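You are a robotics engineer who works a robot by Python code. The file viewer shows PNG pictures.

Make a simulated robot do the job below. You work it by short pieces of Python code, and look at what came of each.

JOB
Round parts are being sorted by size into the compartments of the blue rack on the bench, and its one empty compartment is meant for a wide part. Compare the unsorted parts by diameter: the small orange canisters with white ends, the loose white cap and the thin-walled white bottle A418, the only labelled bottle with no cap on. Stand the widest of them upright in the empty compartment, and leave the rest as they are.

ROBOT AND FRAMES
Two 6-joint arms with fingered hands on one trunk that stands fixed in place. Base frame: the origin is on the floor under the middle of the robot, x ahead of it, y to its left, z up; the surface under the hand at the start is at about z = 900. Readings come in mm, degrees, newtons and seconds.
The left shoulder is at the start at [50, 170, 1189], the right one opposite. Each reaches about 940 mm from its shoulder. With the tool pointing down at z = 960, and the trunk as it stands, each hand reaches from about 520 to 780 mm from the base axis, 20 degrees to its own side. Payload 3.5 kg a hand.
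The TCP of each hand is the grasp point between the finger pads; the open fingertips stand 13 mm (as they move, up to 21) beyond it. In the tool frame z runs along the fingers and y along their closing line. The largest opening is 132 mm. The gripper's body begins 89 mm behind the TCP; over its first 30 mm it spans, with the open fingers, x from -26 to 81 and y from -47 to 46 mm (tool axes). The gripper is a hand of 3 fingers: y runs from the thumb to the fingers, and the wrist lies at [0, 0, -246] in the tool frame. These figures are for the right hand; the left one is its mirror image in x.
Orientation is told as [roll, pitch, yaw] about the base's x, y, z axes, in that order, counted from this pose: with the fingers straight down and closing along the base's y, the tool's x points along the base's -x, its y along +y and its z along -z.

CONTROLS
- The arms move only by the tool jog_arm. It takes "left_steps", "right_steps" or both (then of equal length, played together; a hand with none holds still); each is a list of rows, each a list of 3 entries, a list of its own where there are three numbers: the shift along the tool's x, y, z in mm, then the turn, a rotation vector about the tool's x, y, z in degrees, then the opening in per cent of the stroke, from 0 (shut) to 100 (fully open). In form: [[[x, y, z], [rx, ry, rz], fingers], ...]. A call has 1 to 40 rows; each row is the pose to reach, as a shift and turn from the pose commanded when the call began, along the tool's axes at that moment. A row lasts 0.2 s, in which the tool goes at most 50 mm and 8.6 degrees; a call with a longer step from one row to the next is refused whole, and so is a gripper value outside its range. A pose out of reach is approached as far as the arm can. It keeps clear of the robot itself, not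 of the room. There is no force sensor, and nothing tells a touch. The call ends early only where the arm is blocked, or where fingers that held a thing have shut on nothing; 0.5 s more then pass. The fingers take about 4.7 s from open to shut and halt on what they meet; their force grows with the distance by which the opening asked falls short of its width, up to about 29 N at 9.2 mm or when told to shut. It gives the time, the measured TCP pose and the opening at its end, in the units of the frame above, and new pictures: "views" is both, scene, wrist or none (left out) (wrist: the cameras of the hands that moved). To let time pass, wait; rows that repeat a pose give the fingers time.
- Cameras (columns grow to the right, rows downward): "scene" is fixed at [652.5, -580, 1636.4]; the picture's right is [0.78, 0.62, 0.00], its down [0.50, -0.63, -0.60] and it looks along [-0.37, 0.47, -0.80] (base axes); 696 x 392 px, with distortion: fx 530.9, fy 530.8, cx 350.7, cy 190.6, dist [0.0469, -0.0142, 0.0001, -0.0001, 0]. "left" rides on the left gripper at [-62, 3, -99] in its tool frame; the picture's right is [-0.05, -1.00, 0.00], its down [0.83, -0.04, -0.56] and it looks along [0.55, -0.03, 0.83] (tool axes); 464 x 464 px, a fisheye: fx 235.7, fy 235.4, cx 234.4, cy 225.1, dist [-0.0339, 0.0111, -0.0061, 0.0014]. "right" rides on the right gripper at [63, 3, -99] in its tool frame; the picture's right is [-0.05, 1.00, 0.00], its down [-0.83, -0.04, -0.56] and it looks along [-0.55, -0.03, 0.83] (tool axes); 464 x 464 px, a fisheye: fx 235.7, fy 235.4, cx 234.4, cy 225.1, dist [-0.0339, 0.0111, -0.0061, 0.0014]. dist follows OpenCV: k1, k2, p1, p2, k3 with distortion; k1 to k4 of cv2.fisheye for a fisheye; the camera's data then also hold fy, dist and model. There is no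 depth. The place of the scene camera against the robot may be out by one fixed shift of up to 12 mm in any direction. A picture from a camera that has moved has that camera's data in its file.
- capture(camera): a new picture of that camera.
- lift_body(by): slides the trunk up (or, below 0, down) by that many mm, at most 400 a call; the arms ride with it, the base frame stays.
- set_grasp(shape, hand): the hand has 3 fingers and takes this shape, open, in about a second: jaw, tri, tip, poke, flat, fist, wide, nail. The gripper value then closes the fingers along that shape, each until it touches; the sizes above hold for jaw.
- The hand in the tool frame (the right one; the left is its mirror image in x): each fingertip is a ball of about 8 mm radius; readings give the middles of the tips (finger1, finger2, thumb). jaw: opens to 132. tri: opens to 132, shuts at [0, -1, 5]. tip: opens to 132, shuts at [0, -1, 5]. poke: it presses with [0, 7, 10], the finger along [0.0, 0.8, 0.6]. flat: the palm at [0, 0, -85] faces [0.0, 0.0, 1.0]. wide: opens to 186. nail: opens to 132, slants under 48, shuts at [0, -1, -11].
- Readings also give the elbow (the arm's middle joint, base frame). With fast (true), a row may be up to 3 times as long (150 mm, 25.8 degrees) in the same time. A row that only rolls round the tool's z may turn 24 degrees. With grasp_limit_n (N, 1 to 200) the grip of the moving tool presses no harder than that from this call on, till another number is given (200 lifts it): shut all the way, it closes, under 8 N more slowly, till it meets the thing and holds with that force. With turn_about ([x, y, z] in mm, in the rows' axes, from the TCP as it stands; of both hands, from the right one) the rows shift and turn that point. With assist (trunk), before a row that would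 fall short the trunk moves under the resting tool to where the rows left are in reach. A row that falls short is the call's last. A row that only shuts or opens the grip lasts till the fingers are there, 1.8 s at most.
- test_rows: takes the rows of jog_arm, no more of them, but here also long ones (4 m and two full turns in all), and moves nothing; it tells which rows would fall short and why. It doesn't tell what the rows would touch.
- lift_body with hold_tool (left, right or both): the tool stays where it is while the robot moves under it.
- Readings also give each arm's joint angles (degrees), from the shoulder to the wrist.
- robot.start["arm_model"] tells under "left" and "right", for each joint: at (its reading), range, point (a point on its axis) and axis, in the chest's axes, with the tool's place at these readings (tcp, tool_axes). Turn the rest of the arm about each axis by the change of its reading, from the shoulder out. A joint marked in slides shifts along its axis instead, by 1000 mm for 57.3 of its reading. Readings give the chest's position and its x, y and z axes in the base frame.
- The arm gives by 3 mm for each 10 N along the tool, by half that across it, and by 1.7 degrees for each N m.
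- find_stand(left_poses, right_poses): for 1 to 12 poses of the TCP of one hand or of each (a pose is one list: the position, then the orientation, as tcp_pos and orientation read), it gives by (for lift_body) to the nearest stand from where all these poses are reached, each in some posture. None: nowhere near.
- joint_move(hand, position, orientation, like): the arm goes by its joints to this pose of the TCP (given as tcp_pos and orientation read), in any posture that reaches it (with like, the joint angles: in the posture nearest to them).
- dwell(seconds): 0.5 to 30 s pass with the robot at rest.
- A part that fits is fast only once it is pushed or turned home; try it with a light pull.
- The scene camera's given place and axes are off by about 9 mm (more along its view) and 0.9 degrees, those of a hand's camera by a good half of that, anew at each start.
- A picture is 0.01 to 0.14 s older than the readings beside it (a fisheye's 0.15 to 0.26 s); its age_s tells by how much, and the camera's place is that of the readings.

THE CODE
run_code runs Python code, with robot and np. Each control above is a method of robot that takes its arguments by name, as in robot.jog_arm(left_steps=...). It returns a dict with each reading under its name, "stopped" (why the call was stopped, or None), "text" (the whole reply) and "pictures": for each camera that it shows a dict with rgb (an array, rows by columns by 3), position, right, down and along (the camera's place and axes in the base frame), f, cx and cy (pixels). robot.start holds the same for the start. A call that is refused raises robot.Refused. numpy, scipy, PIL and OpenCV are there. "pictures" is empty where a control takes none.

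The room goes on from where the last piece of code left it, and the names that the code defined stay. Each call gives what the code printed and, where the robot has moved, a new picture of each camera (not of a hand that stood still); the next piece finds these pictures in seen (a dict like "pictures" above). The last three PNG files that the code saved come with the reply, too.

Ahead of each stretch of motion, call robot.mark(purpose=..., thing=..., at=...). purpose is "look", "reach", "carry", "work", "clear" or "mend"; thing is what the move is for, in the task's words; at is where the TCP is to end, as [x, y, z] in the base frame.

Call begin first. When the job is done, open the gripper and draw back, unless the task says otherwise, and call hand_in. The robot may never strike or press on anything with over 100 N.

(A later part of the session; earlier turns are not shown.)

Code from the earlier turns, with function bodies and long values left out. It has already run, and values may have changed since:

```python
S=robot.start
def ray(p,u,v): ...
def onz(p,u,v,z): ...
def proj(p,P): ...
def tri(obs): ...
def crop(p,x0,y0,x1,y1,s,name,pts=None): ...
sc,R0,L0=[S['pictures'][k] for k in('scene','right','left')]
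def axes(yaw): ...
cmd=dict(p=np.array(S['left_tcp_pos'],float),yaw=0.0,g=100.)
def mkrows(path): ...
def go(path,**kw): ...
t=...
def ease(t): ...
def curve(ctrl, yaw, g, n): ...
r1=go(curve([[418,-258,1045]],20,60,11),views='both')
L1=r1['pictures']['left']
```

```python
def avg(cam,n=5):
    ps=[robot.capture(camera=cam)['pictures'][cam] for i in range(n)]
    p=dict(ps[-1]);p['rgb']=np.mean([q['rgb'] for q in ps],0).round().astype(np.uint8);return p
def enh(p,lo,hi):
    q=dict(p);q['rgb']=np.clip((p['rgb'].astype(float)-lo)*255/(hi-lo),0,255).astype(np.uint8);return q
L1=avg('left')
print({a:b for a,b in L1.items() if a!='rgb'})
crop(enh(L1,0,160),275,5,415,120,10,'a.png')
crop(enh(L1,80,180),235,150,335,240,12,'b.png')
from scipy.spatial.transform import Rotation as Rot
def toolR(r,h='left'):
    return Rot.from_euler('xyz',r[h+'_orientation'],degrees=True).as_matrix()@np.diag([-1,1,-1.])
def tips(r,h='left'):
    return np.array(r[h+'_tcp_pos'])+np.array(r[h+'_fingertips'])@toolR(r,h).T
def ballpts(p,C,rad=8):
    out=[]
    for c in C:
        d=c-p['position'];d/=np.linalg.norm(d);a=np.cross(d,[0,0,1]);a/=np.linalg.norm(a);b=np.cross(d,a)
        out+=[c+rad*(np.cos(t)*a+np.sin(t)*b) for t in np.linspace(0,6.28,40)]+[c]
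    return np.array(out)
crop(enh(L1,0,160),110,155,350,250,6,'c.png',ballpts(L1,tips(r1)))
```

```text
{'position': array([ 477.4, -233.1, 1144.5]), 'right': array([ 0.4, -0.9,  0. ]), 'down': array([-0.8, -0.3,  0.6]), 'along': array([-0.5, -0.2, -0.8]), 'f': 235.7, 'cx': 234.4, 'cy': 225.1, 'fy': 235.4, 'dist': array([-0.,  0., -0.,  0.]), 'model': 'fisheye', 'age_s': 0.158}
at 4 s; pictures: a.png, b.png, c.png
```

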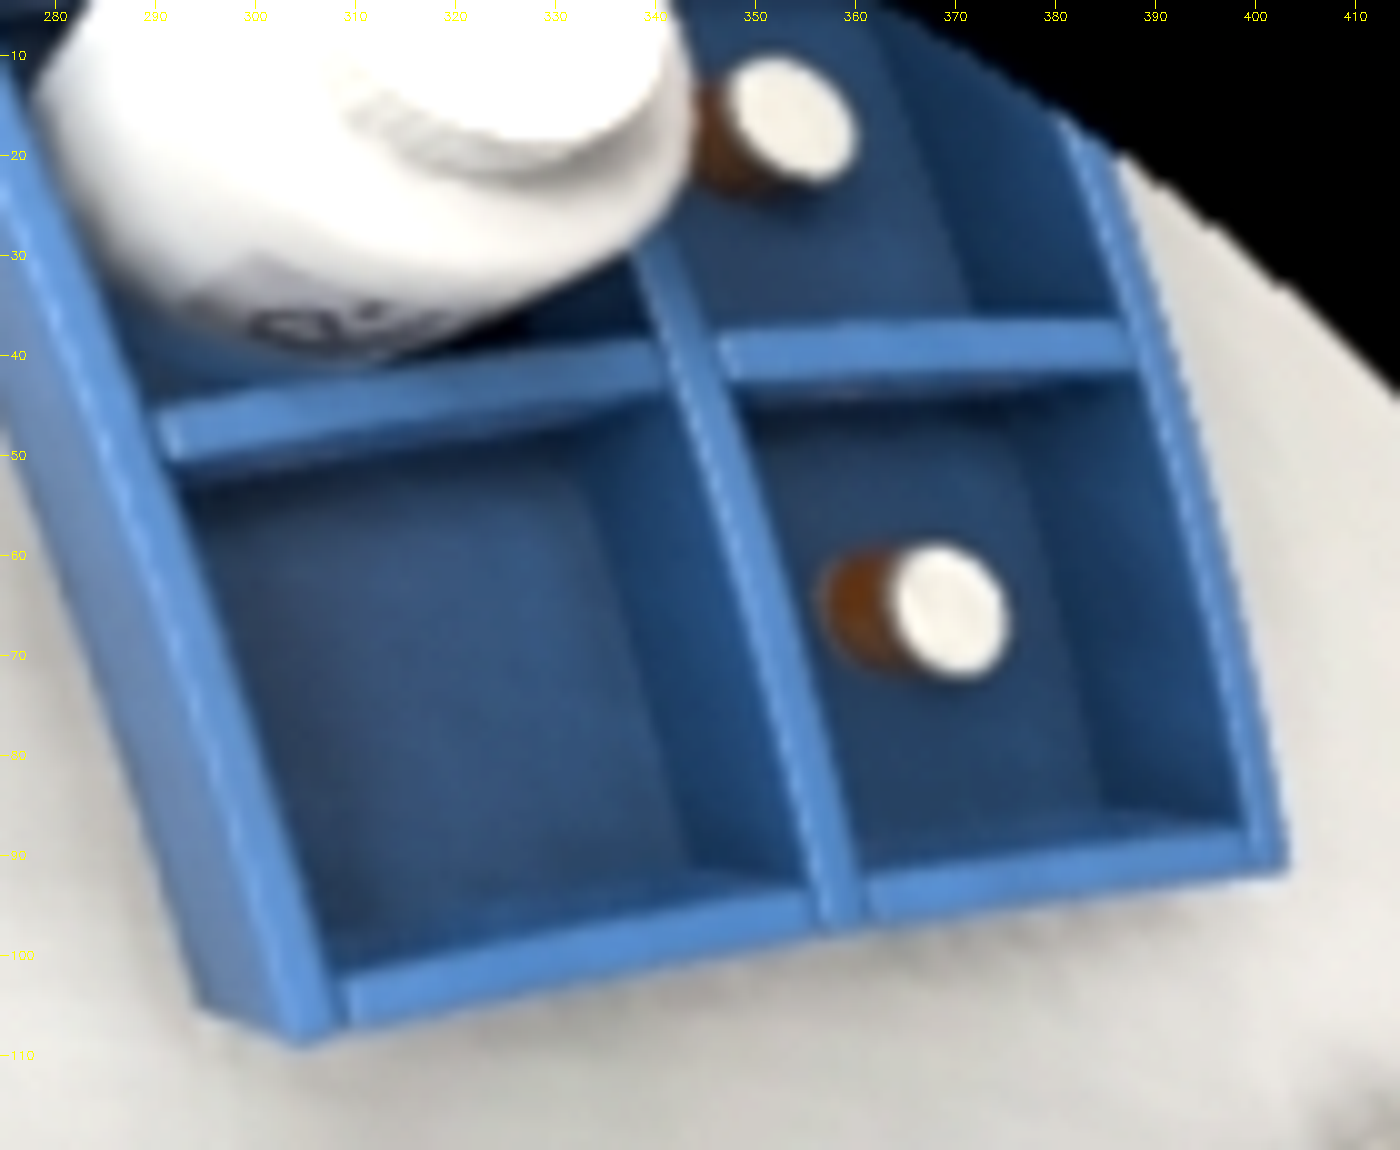

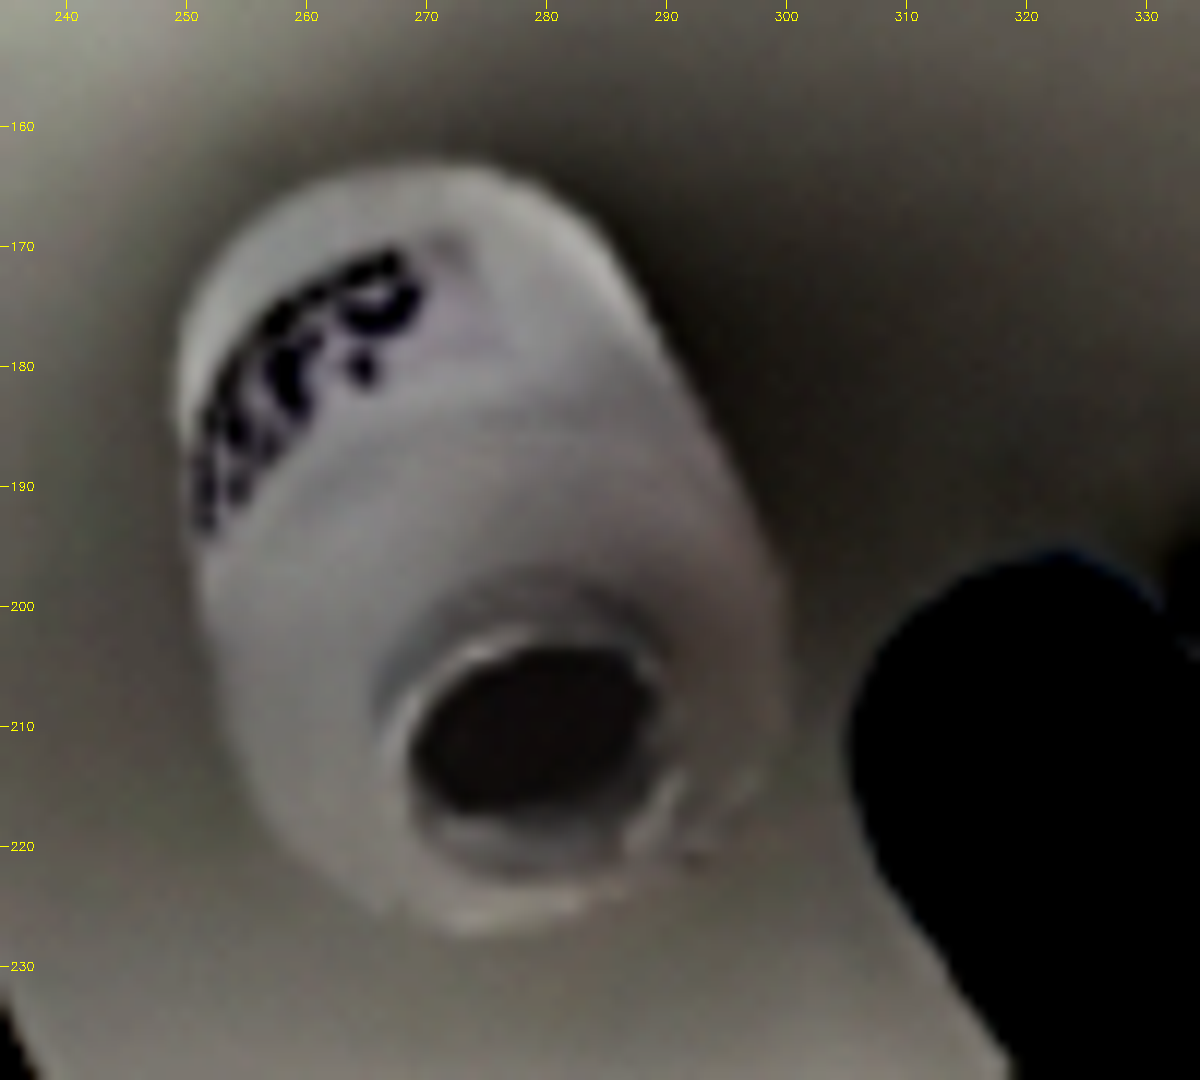

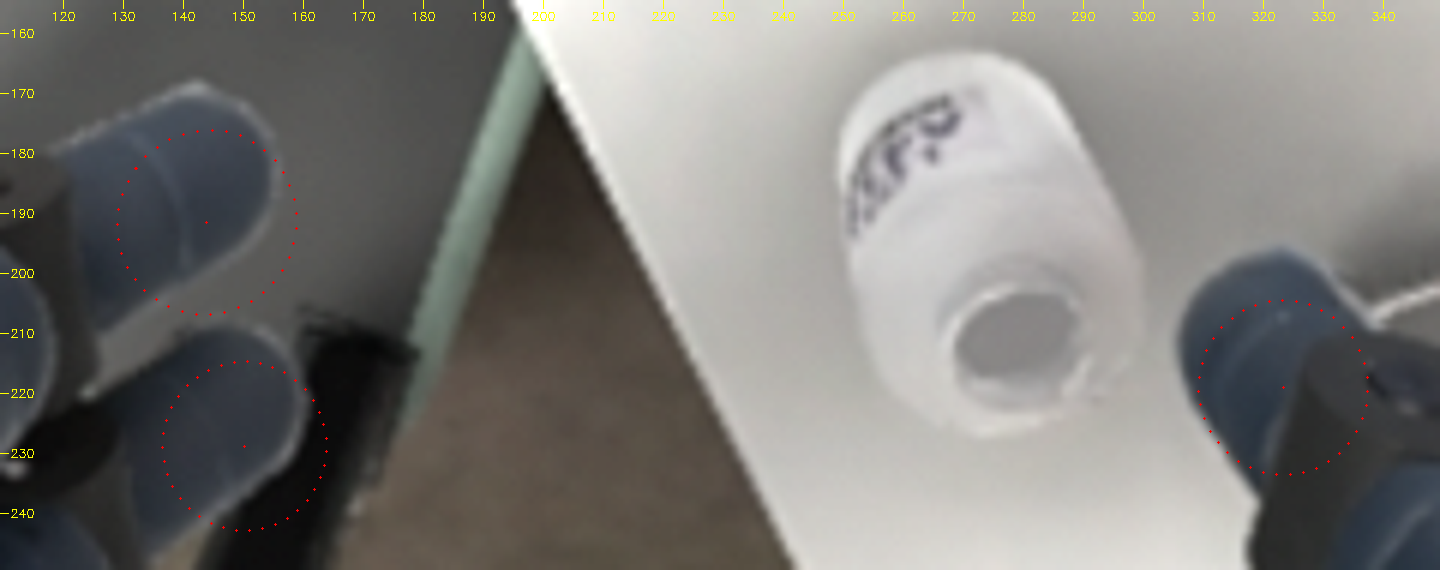

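```python
crop(enh(L0,0,160),60,155,400,250,5,'a.png',ballpts(L0,tips(S)))
crop(enh(R0,0,200),70,160,410,255,5,'b.png',ballpts(R0,tips(S,'right')))
sc1=avg('scene')
crop(enh(sc1,0,200),210,170,440,350,7,'c.png',np.r_[ballpts(sc1,tips(r1)),ballpts(sc1,tips(r1,'right'))])
def blob(p,u,v,r,fn):
    a=p['rgb'][v-r:v+r+1,u-r:u+r+1].astype(float);w=fn(a);w=np.clip(w-(w.max()+np.median(w))/2,0,None)>0
    Y,X=np.mgrid[v-r:v+r+1,u-r:u+r+1];return round((X*w).sum()/w.sum(),2),round((Y*w).sum()/w.sum(),2)
red=lambda a:a[...,0]-a[...,2]; grn=lambda a:a[...,1]; 
print(blob(L0,215,178,10,red),blob(L1,140,128,10,red),blob(L0,239,178,6,grn),blob(L1,162,134,6,grn))
print(blob(L1,418,128,14,grn),blob(R0,288,280,12,grn))
```

```text
(np.float64(215.22), np.float64(177.13)) (np.float64(139.87), np.float64(127.5)) (np.float64(238.89), np.float64(178.32)) (np.float64(161.75), np.float64(134.25))
(np.float64(418.16), np.float64(128.28)) (np.float64(288.62), np.float64(281.18))
at 4 s; pictures: a.png, b.png, c.png
```

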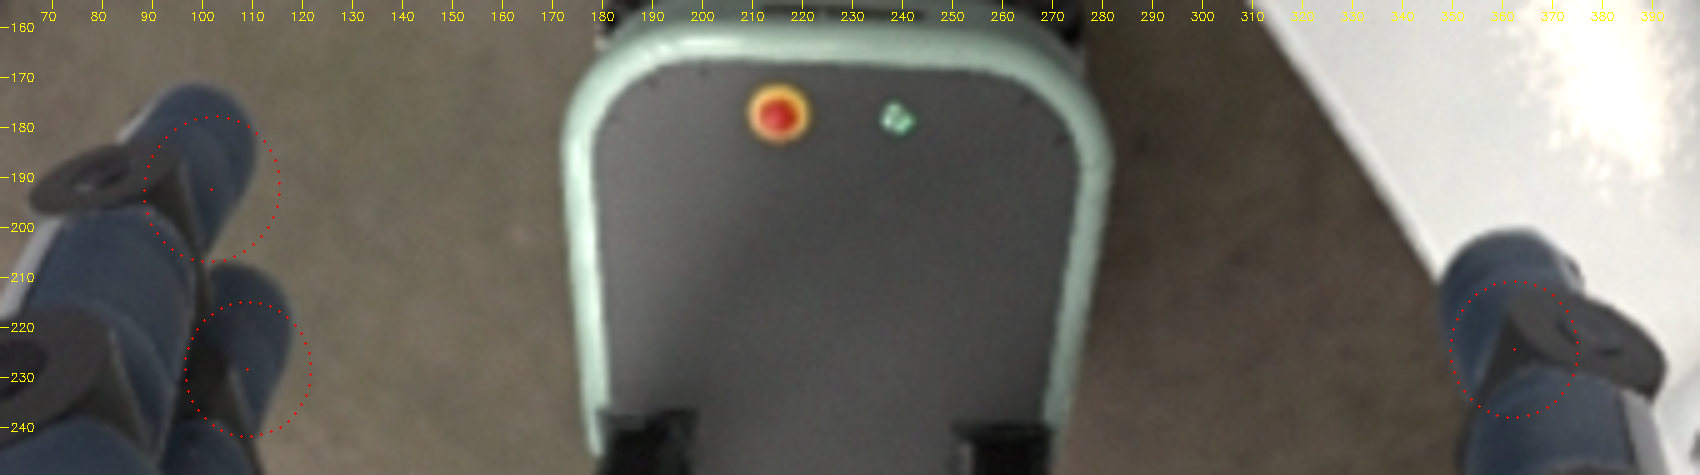

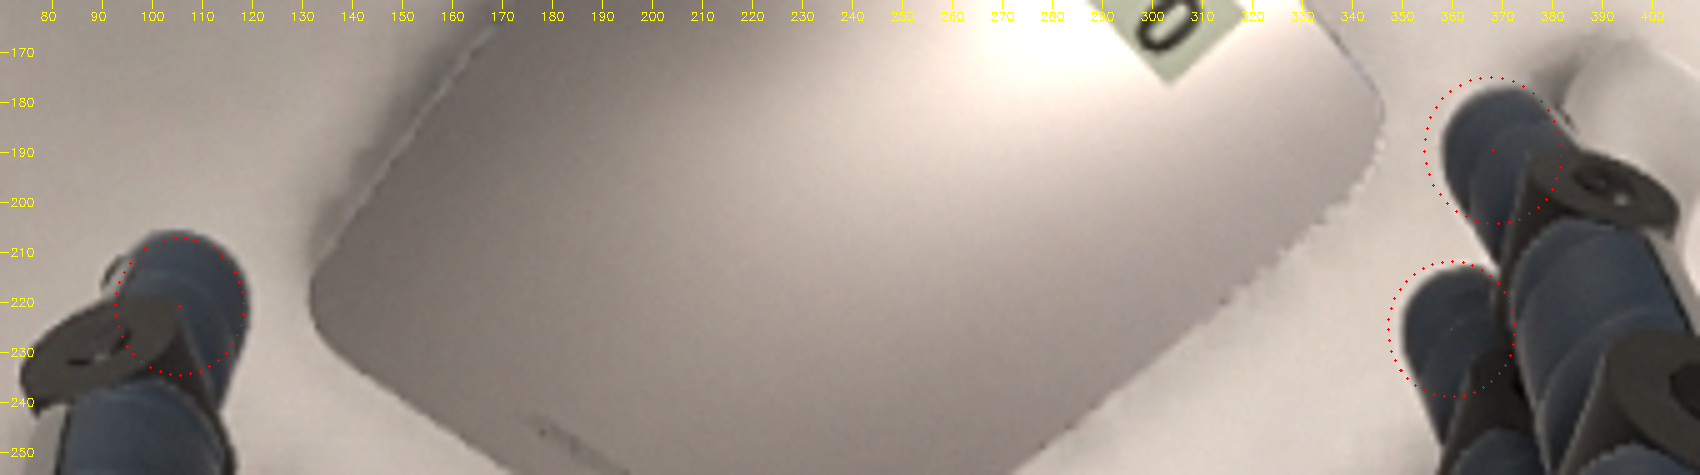

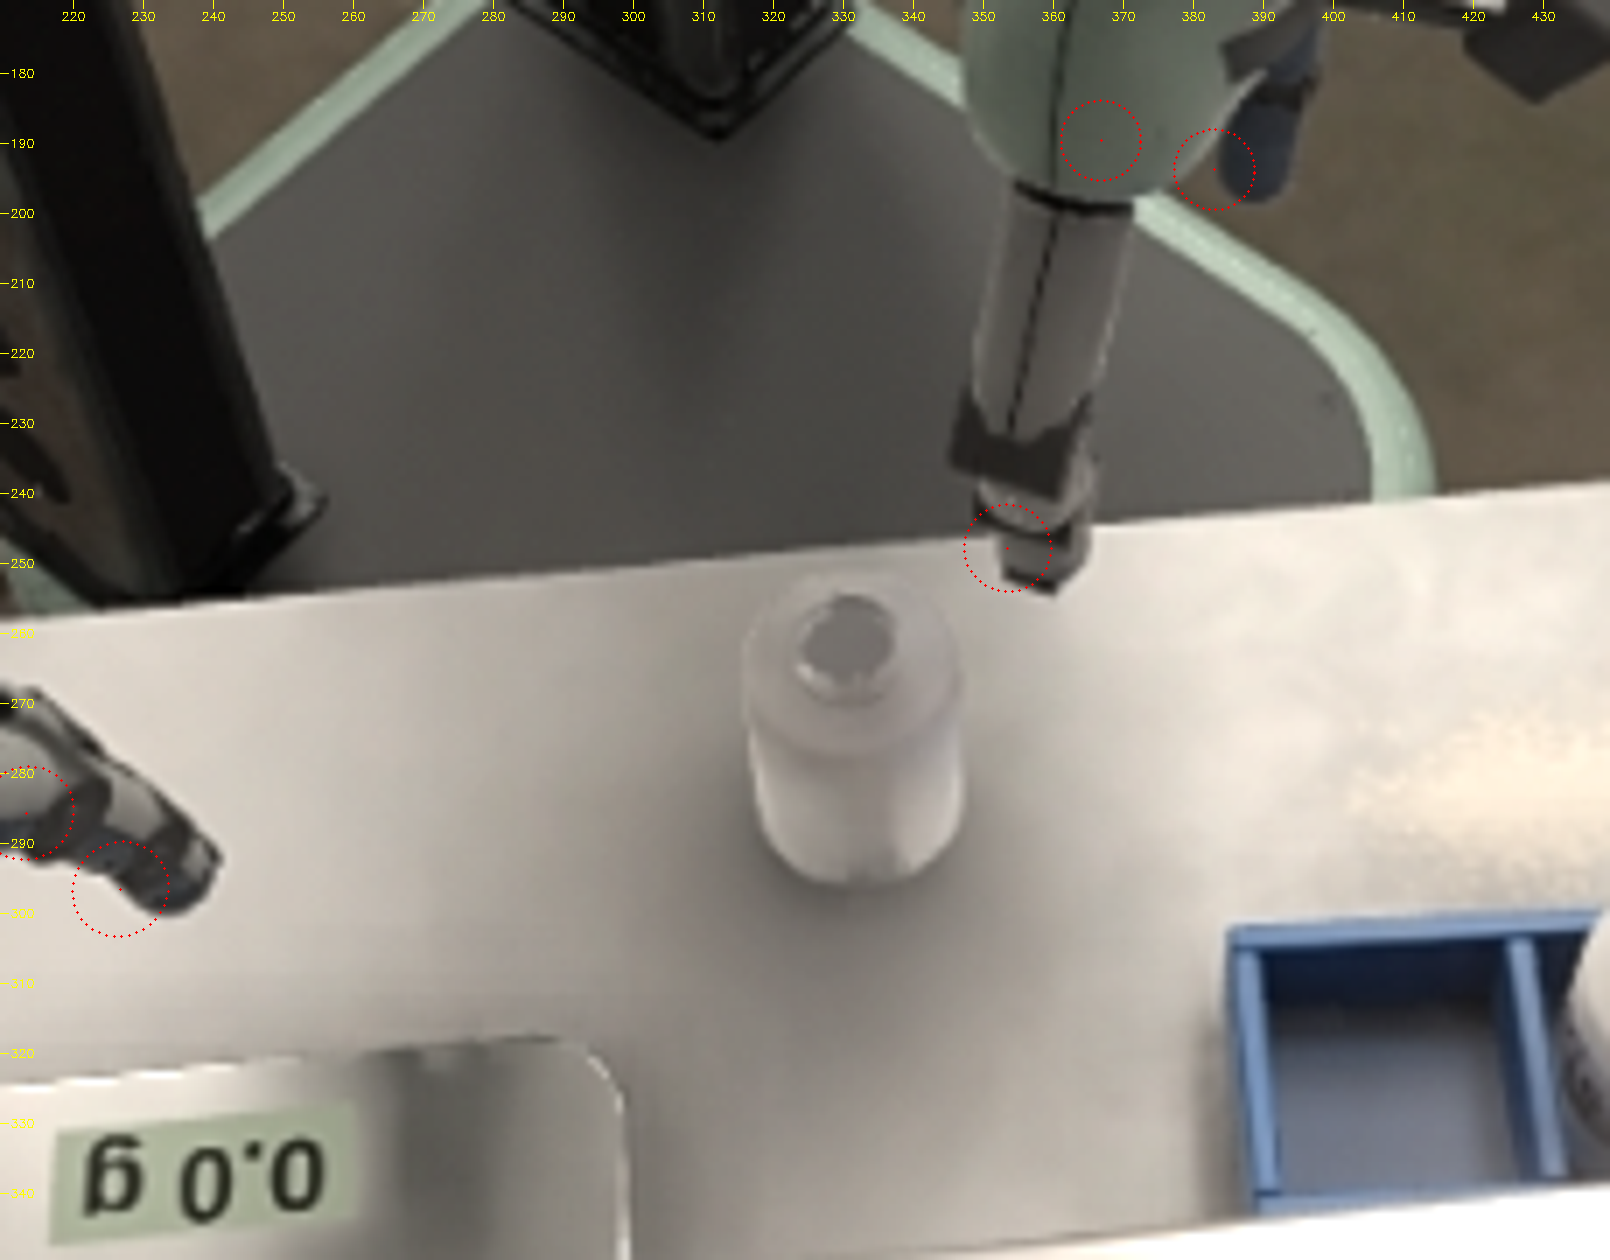

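```python
from scipy.optimize import least_squares
def corr(p,x):
    q=dict(p);M=np.array([p['right'],p['down'],p['along']]).T
    q['position']=p['position']+M@x[:3];N=M@Rot.from_rotvec(np.radians(x[3:6])).as_matrix()
    q['right'],q['down'],q['along']=N.T;return q
views={'sc':(sc,0),'R0':(R0,1),'L0':(L0,2),'L1':(L1,2)}
known=[]
for P,uv in zip(tips(r1),[(140.3,184.5),(146.5,222.5),(320.2,211)]):known.append(('L1',P,uv,1.5))
for P,uv in zip(tips(S),[(98,185.5),(105.5,220.5),(360.5,215)]):known.append(('L0',P,uv,1.5))
for P,uv in zip(tips(S,'right'),[(371,191),(362,226),(106,220)]):known.append(('R0',P,uv,1.5))
known+=[('sc',tips(r1)[0],(388.8,193.5),1),('sc',tips(r1)[2],(358.5,247),1.5),('sc',tips(r1,'right')[1],(233.5,294),1.5),('sc',tips(S)[2],(507.5,165),2)]
F={'mouth':{'sc':(330.5,260.5),'R0':(424,208.7),'L0':(420.2,260.5),'L1':(279.5,213)},
'c00':{'sc':(385,302),'L0':(426,199),'L1':(304,109.3)},
'c00b':{'L0':(413.5,189),'L1':(294.3,105.3)},
'c30':{'sc':(505.8,296),'L0':(391.5,92.5)},
'c02':{'R0':(330.7,294.3),'L1':(403.5,91.7)},
'cap1':{'sc':(453.5,305.5),'L0':(450.5,154)},
'cap2':{'sc':(495.5,303.3),'L0':(440.5,113)},
'T':{'sc':(198.7,341),'R0':(254.5,112.5),'L0':(441.7,268.7)},
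'bc':{'sc':(661,220.5),'R0':(453.5,294)},
'estop':{'L0':(215.2,177.1),'L1':(139.9,127.5)},
'led':{'L0':(238.9,178.3),'L1':(161.75,134.25)},
'loosecap':{'R0':(288.6,281.1),'L1':(418.2,128.3)},
'can0':{'R0':(264,310.8),'L1':(451.5,108)},
'can1':{'R0':(352.3,286),'L1':(369.6,65.5)},
'can2':{'L0':(444.3,123),'L1':(353.8,16.5)},
'i00':{'sc':(389,305),'L1':(307,102.7)},
'i10':{'sc':(425,303.3),'L1':(291.5,51.2),'L0':(421.8,169)},
'i11':{'sc':(430.3,337.8),'L1':(342,42.8)},
'i01':{'sc':(392.3,339.8),'L1':(355.3,93),'L0':(447.7,177.5)}}
def ba():
    names=list(F)
    x0=np.r_[np.zeros(18),np.concatenate([tri([(views[v][0],*uv) for v,uv in F[n].items()])[0] for n in names])]
    def res(x):
        V={k:corr(p,x[6*i:6*i+6]) for k,(p,i) in views.items()}
        r=[x[:6]/[9,9,11,.6,.6,.6],x[6:12]/[3,3,4,.35,.35,.35],x[12:18]/[3,3,4,.35,.35,.35]]
        for v,P,uv,s in known:r.append((proj(V[v],P)-uv)/s)
        X=dict(zip(names,x[18:].reshape(-1,3)))
        for n in names:
            for v,uv in F[n].items():r.append((proj(V[v],X[n])-uv)/.6)
        zs=np.array([X[n][2] for n in('c00','c30','c02','i00','i10','i11','i01')]);r.append((zs-zs.mean())/.4)
        return np.concatenate(r)
    o=least_squares(res,x0,loss='soft_l1');x=o.x
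    V={k:corr(p,x[6*i:6*i+6]) for k,(p,i) in views.items()};X=dict(zip(names,x[18:].reshape(-1,3)))
    print(x[:18].reshape(3,6).round(2).tolist(),o.cost)
    for n in names:print(n,X[n],{v:(proj(V[v],X[n])-uv).round(1).tolist() for v,uv in F[n].items()})
    print([(v,(proj(V[v],P)-uv).round(1).tolist()) for v,P,uv,s in known])
    return x[:18].reshape(3,6),V,X
cal,V,X=ba()
I=np.array([X[n] for n in('i00','i10','i11','i01')]);print(I.mean(0),np.linalg.norm(I-np.roll(I,1,0),axis=1))
def circ(c,r,z,n=48):return np.array([[c[0]+r*np.cos(t),c[1]+r*np.sin(t),z] for t in np.linspace(0,2*np.pi,n,endpoint=False)])
m=X['mouth']
pts=np.r_[circ(m,10,m[2]),circ(m,22.5,m[2]-16),circ(m,22.5,900)]
crop(enh(V['L1'],80,180),235,150,335,240,9,'a.png',pts)
crop(enh(V['R0'],100,220),370,160,445,230,11,'b.png',pts)
crop(enh(V['sc'],80,200),305,240,360,305,12,'c.png',pts)
```

```text
[[-0.18, -2.19, -6.95, -0.25, -0.65, -0.34], [-1.7, -0.27, 0.98, -0.07, 0.29, -0.18], [1.47, 3.83, 0.84, -0.2, 0.2, 0.24]] 8.13518053309122
mouth [ 392.7 -314.8  970. ] {'sc': [-0.1, 0.0], 'R0': [0.0, 0.0], 'L0': [-0.0, 0.1], 'L1': [0.0, -0.1]}
c00 [ 483.2 -301.8  933.3] {'sc': [0.1, -0.0], 'L0': [-0.1, 0.2], 'L1': [0.1, -0.1]}
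c00b [ 483.3 -300.9  899.4] {'L0': [0.0, -0.0], 'L1': [-0.0, 0.0]}
c30 [ 611.9 -184.2  933.3] {'sc': [0.0, -0.1], 'L0': [0.1, 0.0]}
c02 [ 564.2 -389.7  933.3] {'R0': [0.1, 0.0], 'L1': [0.0, 0.0]}
cap1 [ 567.7 -266.   978.9] {'sc': [-0.1, -0.1], 'L0': [0.0, -0.1]}
cap2 [ 609.  -227.8  978.7] {'sc': [-0.2, -0.1], 'L0': [0.1, -0.2]}
T [ 312.5 -506.8  918.4] {'sc': [-0.1, 0.1], 'R0': [0.1, 0.1], 'L0': [-0.2, 0.1]}
bc [738.1 118.6 894.7] {'sc': [0.0, 0.1], 'R0': [0.2, -0.0]}
estop [204.4  50.6 252.7] {'L0': [0.1, -0.1], 'L1': [-0.1, 0.1]}
led [207.3 -48.7 261.9] {'L0': [0.1, -0.2], 'L1': [-0.1, 0.1]}
loosecap [ 551.2 -454.9  908.9] {'R0': [0.0, -0.1], 'L1': [0.1, -0.0]}
can0 [ 615.8 -490.4  915.8] {'R0': [0.0, -0.1], 'L1': [0.1, -0.0]}
can1 [ 565.8 -346.1  921.1] {'R0': [-0.0, 0.1], 'L1': [-0.0, 0.0]}
can2 [ 605.7 -307.3  922.5] {'L0': [0.7, -0.3], 'L1': [-0.3, 0.2]}
i00 [ 490.2 -301.5  933.3] {'sc': [0.1, -0.2], 'L1': [0.1, 0.0]}
i10 [ 528.1 -267.8  933.4] {'sc': [-0.5, 0.0], 'L1': [-0.1, -0.1], 'L0': [0.0, -0.4]}
i11 [ 563.3 -305.   933.4] {'sc': [0.1, 0.3], 'L1': [-0.2, 0.1]}
i01 [ 525.2 -339.6  933.3] {'sc': [0.6, 0.2], 'L1': [0.0, 0.1], 'L0': [-0.2, 0.8]}
[('L1', [-0.1, -0.7]), ('L1', [0.1, -0.8]), ('L1', [0.4, -0.1]), ('L0', [0.5, -0.2]), ('L0', [0.1, 1.3]), ('L0', [-0.3, 1.6]), ('R0', [-0.5, -0.8]), ('R0', [-0.2, -0.1]), ('R0', [-0.2, 0.6]), ('sc', [0.0, -0.3]), ('sc', [0.8, -0.3]), ('sc', [0.5, -0.2]), ('sc', [-0.4, -0.8])]
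[ 526.7 -303.5  933.3] [51.8 50.8 51.3 51.5]
at 4 s; pictures: a.png, b.png, c.png
```

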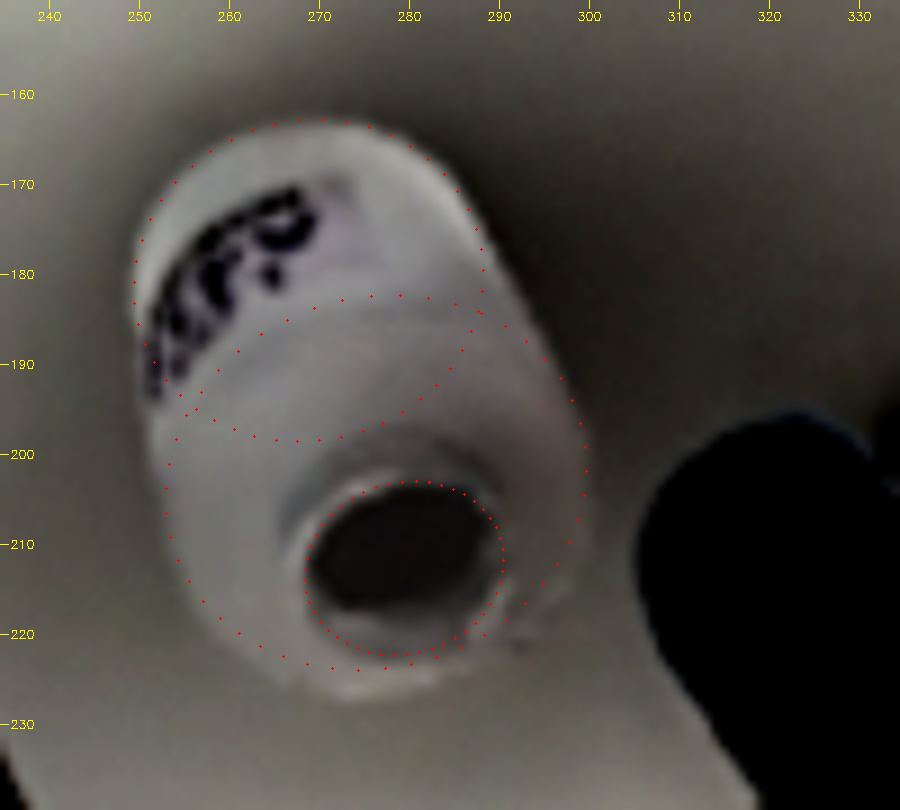

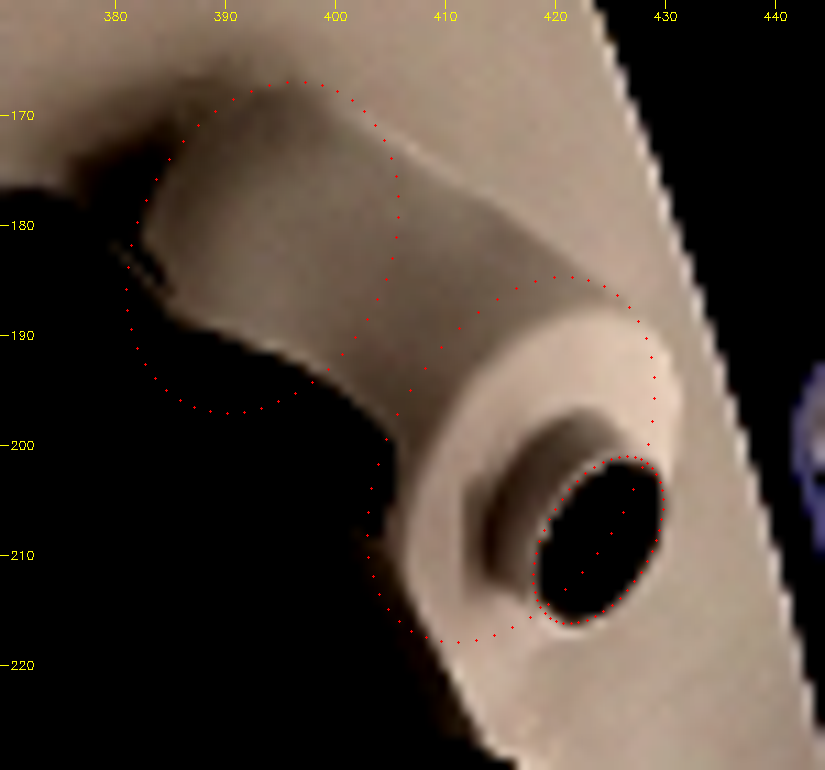

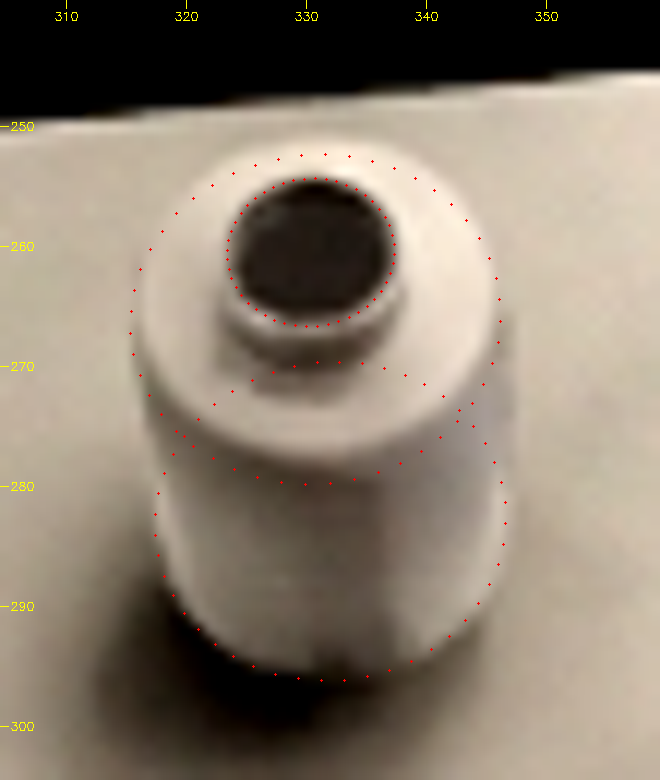

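```python
B=np.array([392.5,-314.8])
path=curve([[*B,1038],[*B,1020],[*B,948.5]],21,52,11)
for p,y,g in path:print(np.array(p),round(g))
robot.mark(purpose='reach',thing='white bottle A418',at=[392.5,-314.8,948.5])
r2=go(path,views='both')
L2=avg('left');R2=avg('right')
pts=np.r_[circ(m,10,m[2]),circ(m,22.5,m[2]-16),circ(m,22.5,900)]
c=corr(L2,cal[2]);crop(enh(c,0,200),130,140,350,330,5,'a.png',np.r_[pts,ballpts(c,tips(r2))])
c=corr(R2,cal[1]);crop(c,340,130,464,290,6,'b.png',np.r_[pts,ballpts(c,tips(r2))])
print(tips(r2))
```

```text
[ 416.7 -260.9 1044.6] 59
[ 413.2 -268.7 1043.4] 59
[ 408.  -280.2 1040.9] 58
[ 401.9 -293.9 1035.4] 57
[ 396.4 -306.1 1023.9] 56
[ 393.7 -312.2 1006.9] 56
[ 392.8 -314.1  989.2] 55
[ 392.6 -314.7  973.2] 54
[ 392.5 -314.8  960.3] 53
[ 392.5 -314.8  951.7] 53
[ 392.5 -314.8  948.5] 52
{'stopped': None, 'clock': 6.2, 'left_tcp_pos': [394.1, -314.6, 948.8], 'left_orientation': [0.3, 0.0, 21.0], 'left_grip_width': 69.5, 'left_shape': 'jaw', 'left_fingertips': [[-12.5, 42.7, 5.0], [12.2, 43.5, 5.2], [-0.6, -43.6, 3.2]], 'left_joint angles': [-54.6, 90.8, 0.0, 10.0, 0.0, -91.0, 165.6], 'left_elbow': [337.5, -231.4, 1196.7], 'right_tcp_pos': [348.0, -527.5, 1048.1], "left joints allow a turn about the tool's z of": [330.0, 0.0], 'chest position': [-0.3, -1.0, 1188.1]}
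[[ 390.5 -270.2  944. ]
 [ 367.1 -278.3  943.8]
 [ 410.3 -355.1  945.4]]
at 6 s; pictures: scene, left, a.png, b.png
```

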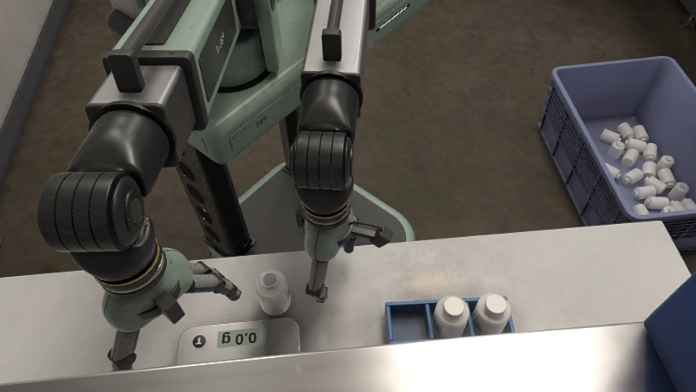

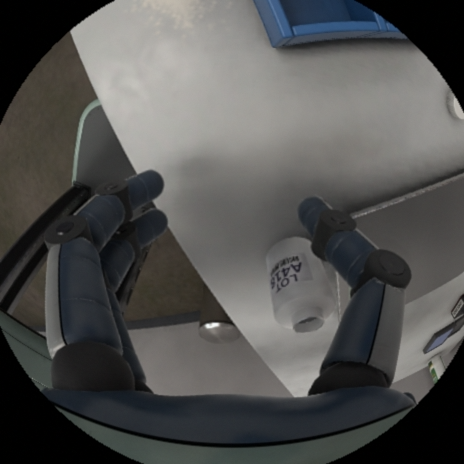

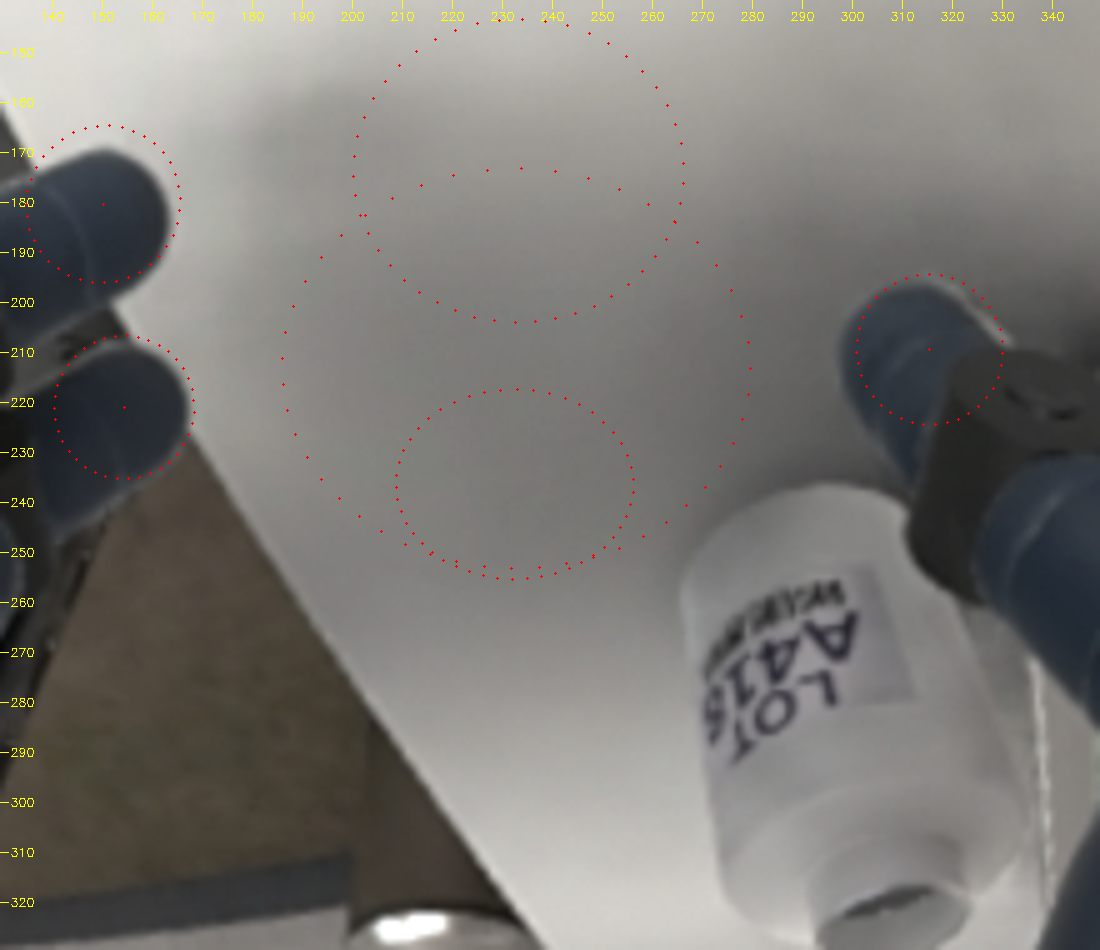

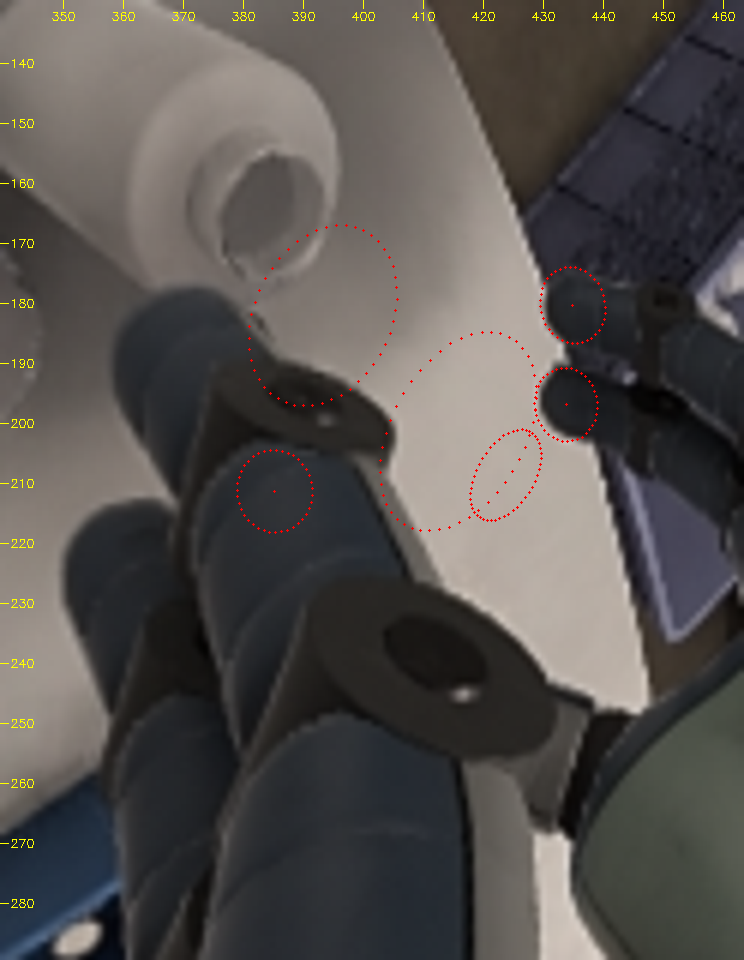

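```python
sc2=avg('scene');L2=avg('left');R2=avg('right')
cs,cr,cl=corr(sc2,cal[0]),corr(R2,cal[1]),corr(L2,cal[2])
m2,e=tri([(cs,269.5,278.5),(cr,384.5,165.5),(cl,308.5,324.5)]);print(m2,e,m2-m)
pts=np.r_[circ(m2,10,970),circ(m2,22.5,954),circ(m2,22.5,900)]
crop(enh(cl,40,200),240,220,380,350,7,'a.png',pts)
crop(enh(cr,40,200),310,110,420,200,9,'b.png',pts)
crop(cs,20,0,440,392,3,'c.png',pts)
print(r2['text'])
```

```text
[ 345.5 -390.7  969.8] [0.7, 0.7, 0.2] [-47.2 -75.9  -0.2]
clock: 6.2
left_tcp_pos: [394.1, -314.6, 948.8]
left_orientation: [0.3, 0.0, 21.0]
left_grip_width: 69.5
left_shape: jaw
left_fingertips: [[-12.5, 42.7, 5.0], [12.2, 43.5, 5.2], [-0.6, -43.6, 3.2]]
left_joint angles: [-54.6, 90.8, 0.0, 10.0, 0.0, -91.0, 165.6]
left_elbow: [337.5, -231.4, 1196.7]
right_tcp_pos: [348.0, -527.5, 1048.1]
right_orientation: [0.1, 0.0, 0.0]
right_grip_width: 131.8
right_shape: jaw
right_fingertips: [[12.0, 73.9, 4.8], [-11.4, 74.1, 4.8], [-0.1, -74.7, 4.3]]
right_joint angles: [50.0, 102.9, 0.0, 3.3, 0.0, -103.0, -140.0]
right_elbow: [288.4, -451.5, 1275.6]
left joints allow a turn about the tool's z of: [330.0, 0.0]
trunk travel left (down, up): [-674.0, 36.0]
chest position: [-0.3, -1.0, 1188.1]
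chest axes: [[1.0, 0.0, 0.0002], [0.0, 1.0, 0.001], [-0.0002, -0.001, 1.0]]
at 6 s; pictures: a.png, b.png, c.png
```

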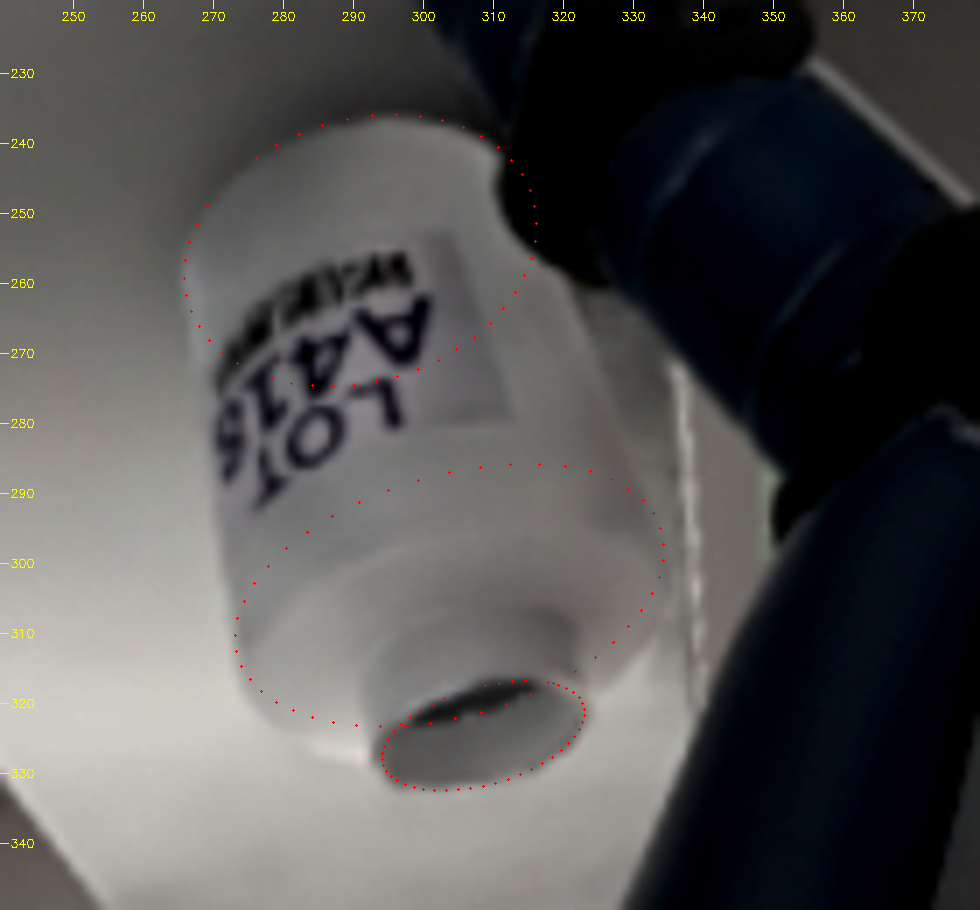

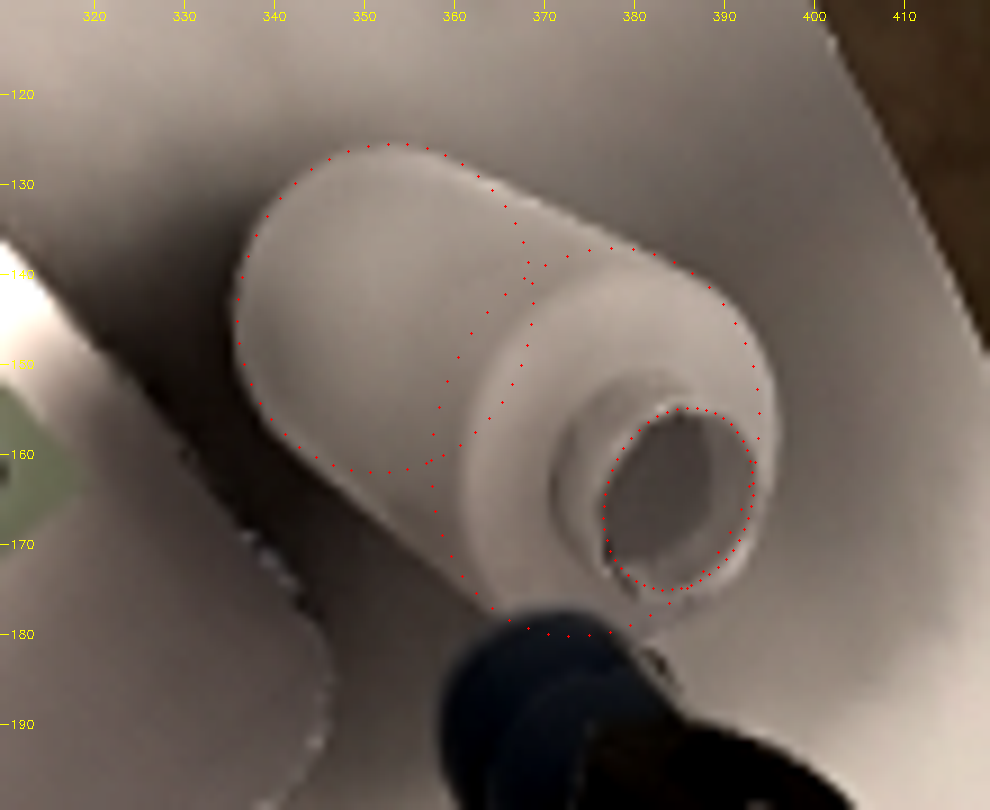

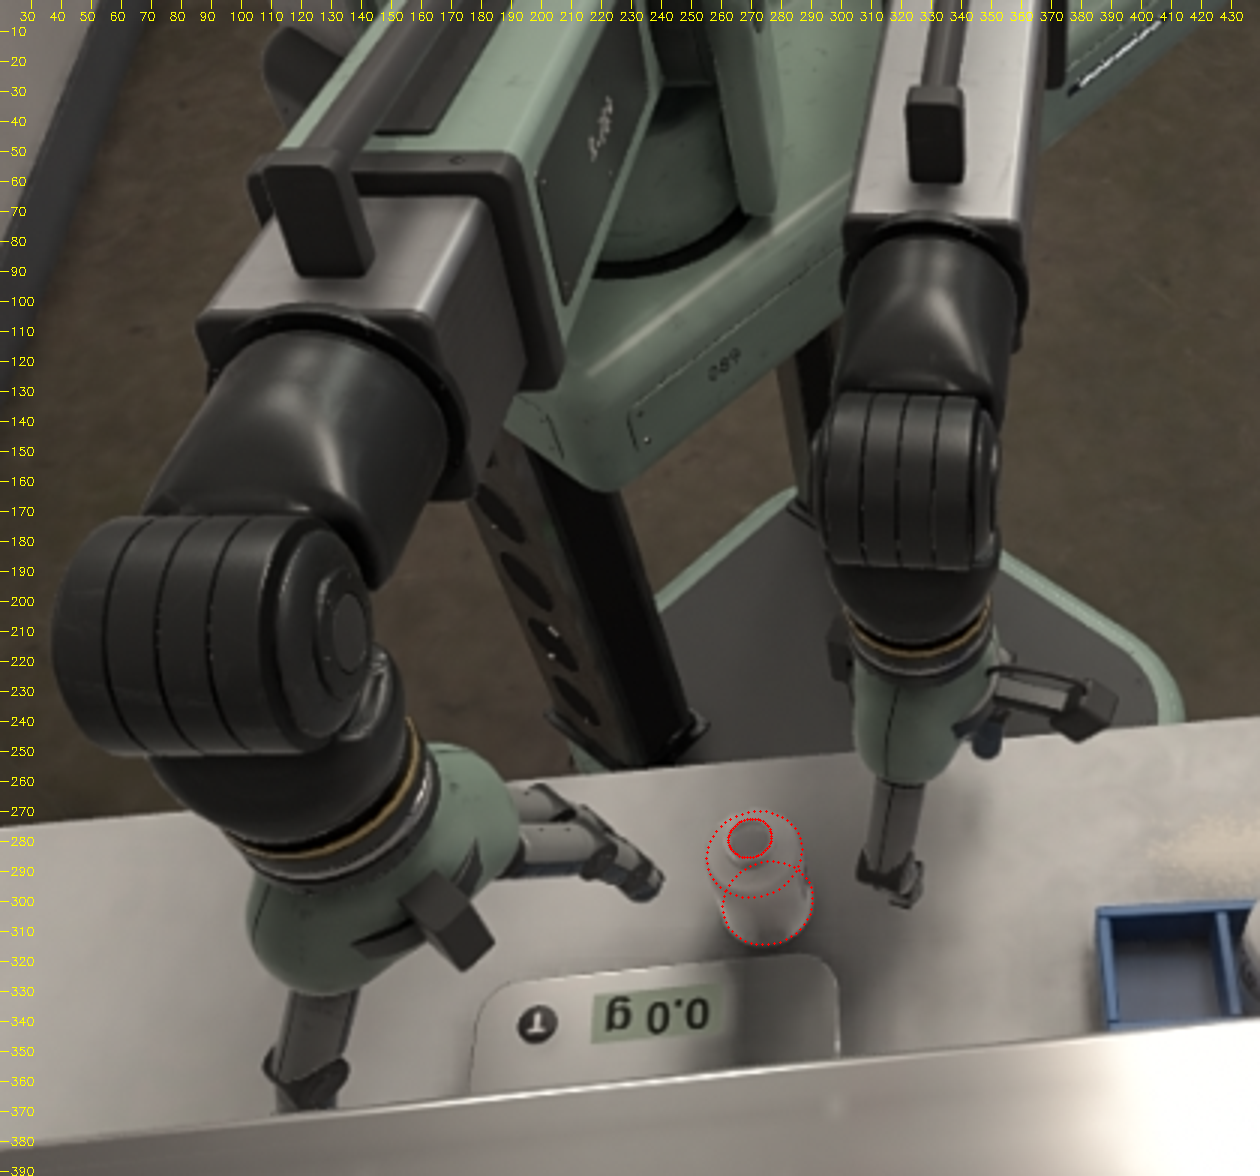

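```python
B=np.array([344.5,-390.9])
path=curve([[392.5,-314.8,1005],[372,-347,1020],[*B,1002]],12,54,11)
rr=[]
for i in range(1,12):
    e=ease(min(i/7,1));a=np.radians(-13*e);v=np.array([298.,-357.5]);w=np.array([[np.cos(a),-np.sin(a)],[np.sin(a),np.cos(a)]])@v-v
    rr.append([[round(-w[0],1),round(w[1],1),0],[0,0,0],100])
for p,y,g in path:
    T=np.array(p)+np.array(r2['left_fingertips'])@axes(y);print(np.array(p),np.linalg.norm(T[:,:2]-m2[:2],axis=1))
print(rr[-1])
print(robot.test_rows(left_steps=mkrows(path+[([*B,948.5],12,54)]),right_steps=rr+[rr[-1]])['text'])
crop(R2,0,0,464,464,2,'a.png',circ([258,-585],100,900))
```

```text
[ 392.5 -314.8  951.5] [127.9 114.   72.2]
[ 392.2 -315.3  959.8] [127.5 113.8  71.4]
[ 391.1 -317.1  972. ] [125.7 112.3  68.8]
[ 388.  -321.8  986.2] [120.5 107.7  63.2]
[ 382.2 -331.1  999.1] [110.2  98.4  53.2]
[ 373.8 -344.3 1007. ] [95.3 85.  41.1]
[ 364.8 -358.6 1009.2] [79.3 71.2 32.5]
[ 356.7 -371.5 1007.9] [65.  59.6 31.9]
[ 350.2 -381.7 1005.3] [53.9 51.5 36.6]
[ 346.  -388.5 1003. ] [46.8 46.9 41.6]
[ 344.5 -390.9 1002. ] [44.2 45.5 43.6]
[[np.float64(88.1), np.float64(-57.9), 0], [0, 0, 0], 100]
every row is in reach
left fingertips at the last pose, as now bent (base frame): [[347.0, -346.0, 945.0], [324.0, -351.0, 945.0], [353.0, -432.0, 946.0]]
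right fingertips at the last pose, as now bent (base frame): [[248.0, -510.0, 1044.0], [272.0, -510.0, 1044.0], [261.0, -659.0, 1045.0]]
at 6 s; pictures: scene, a.png
```

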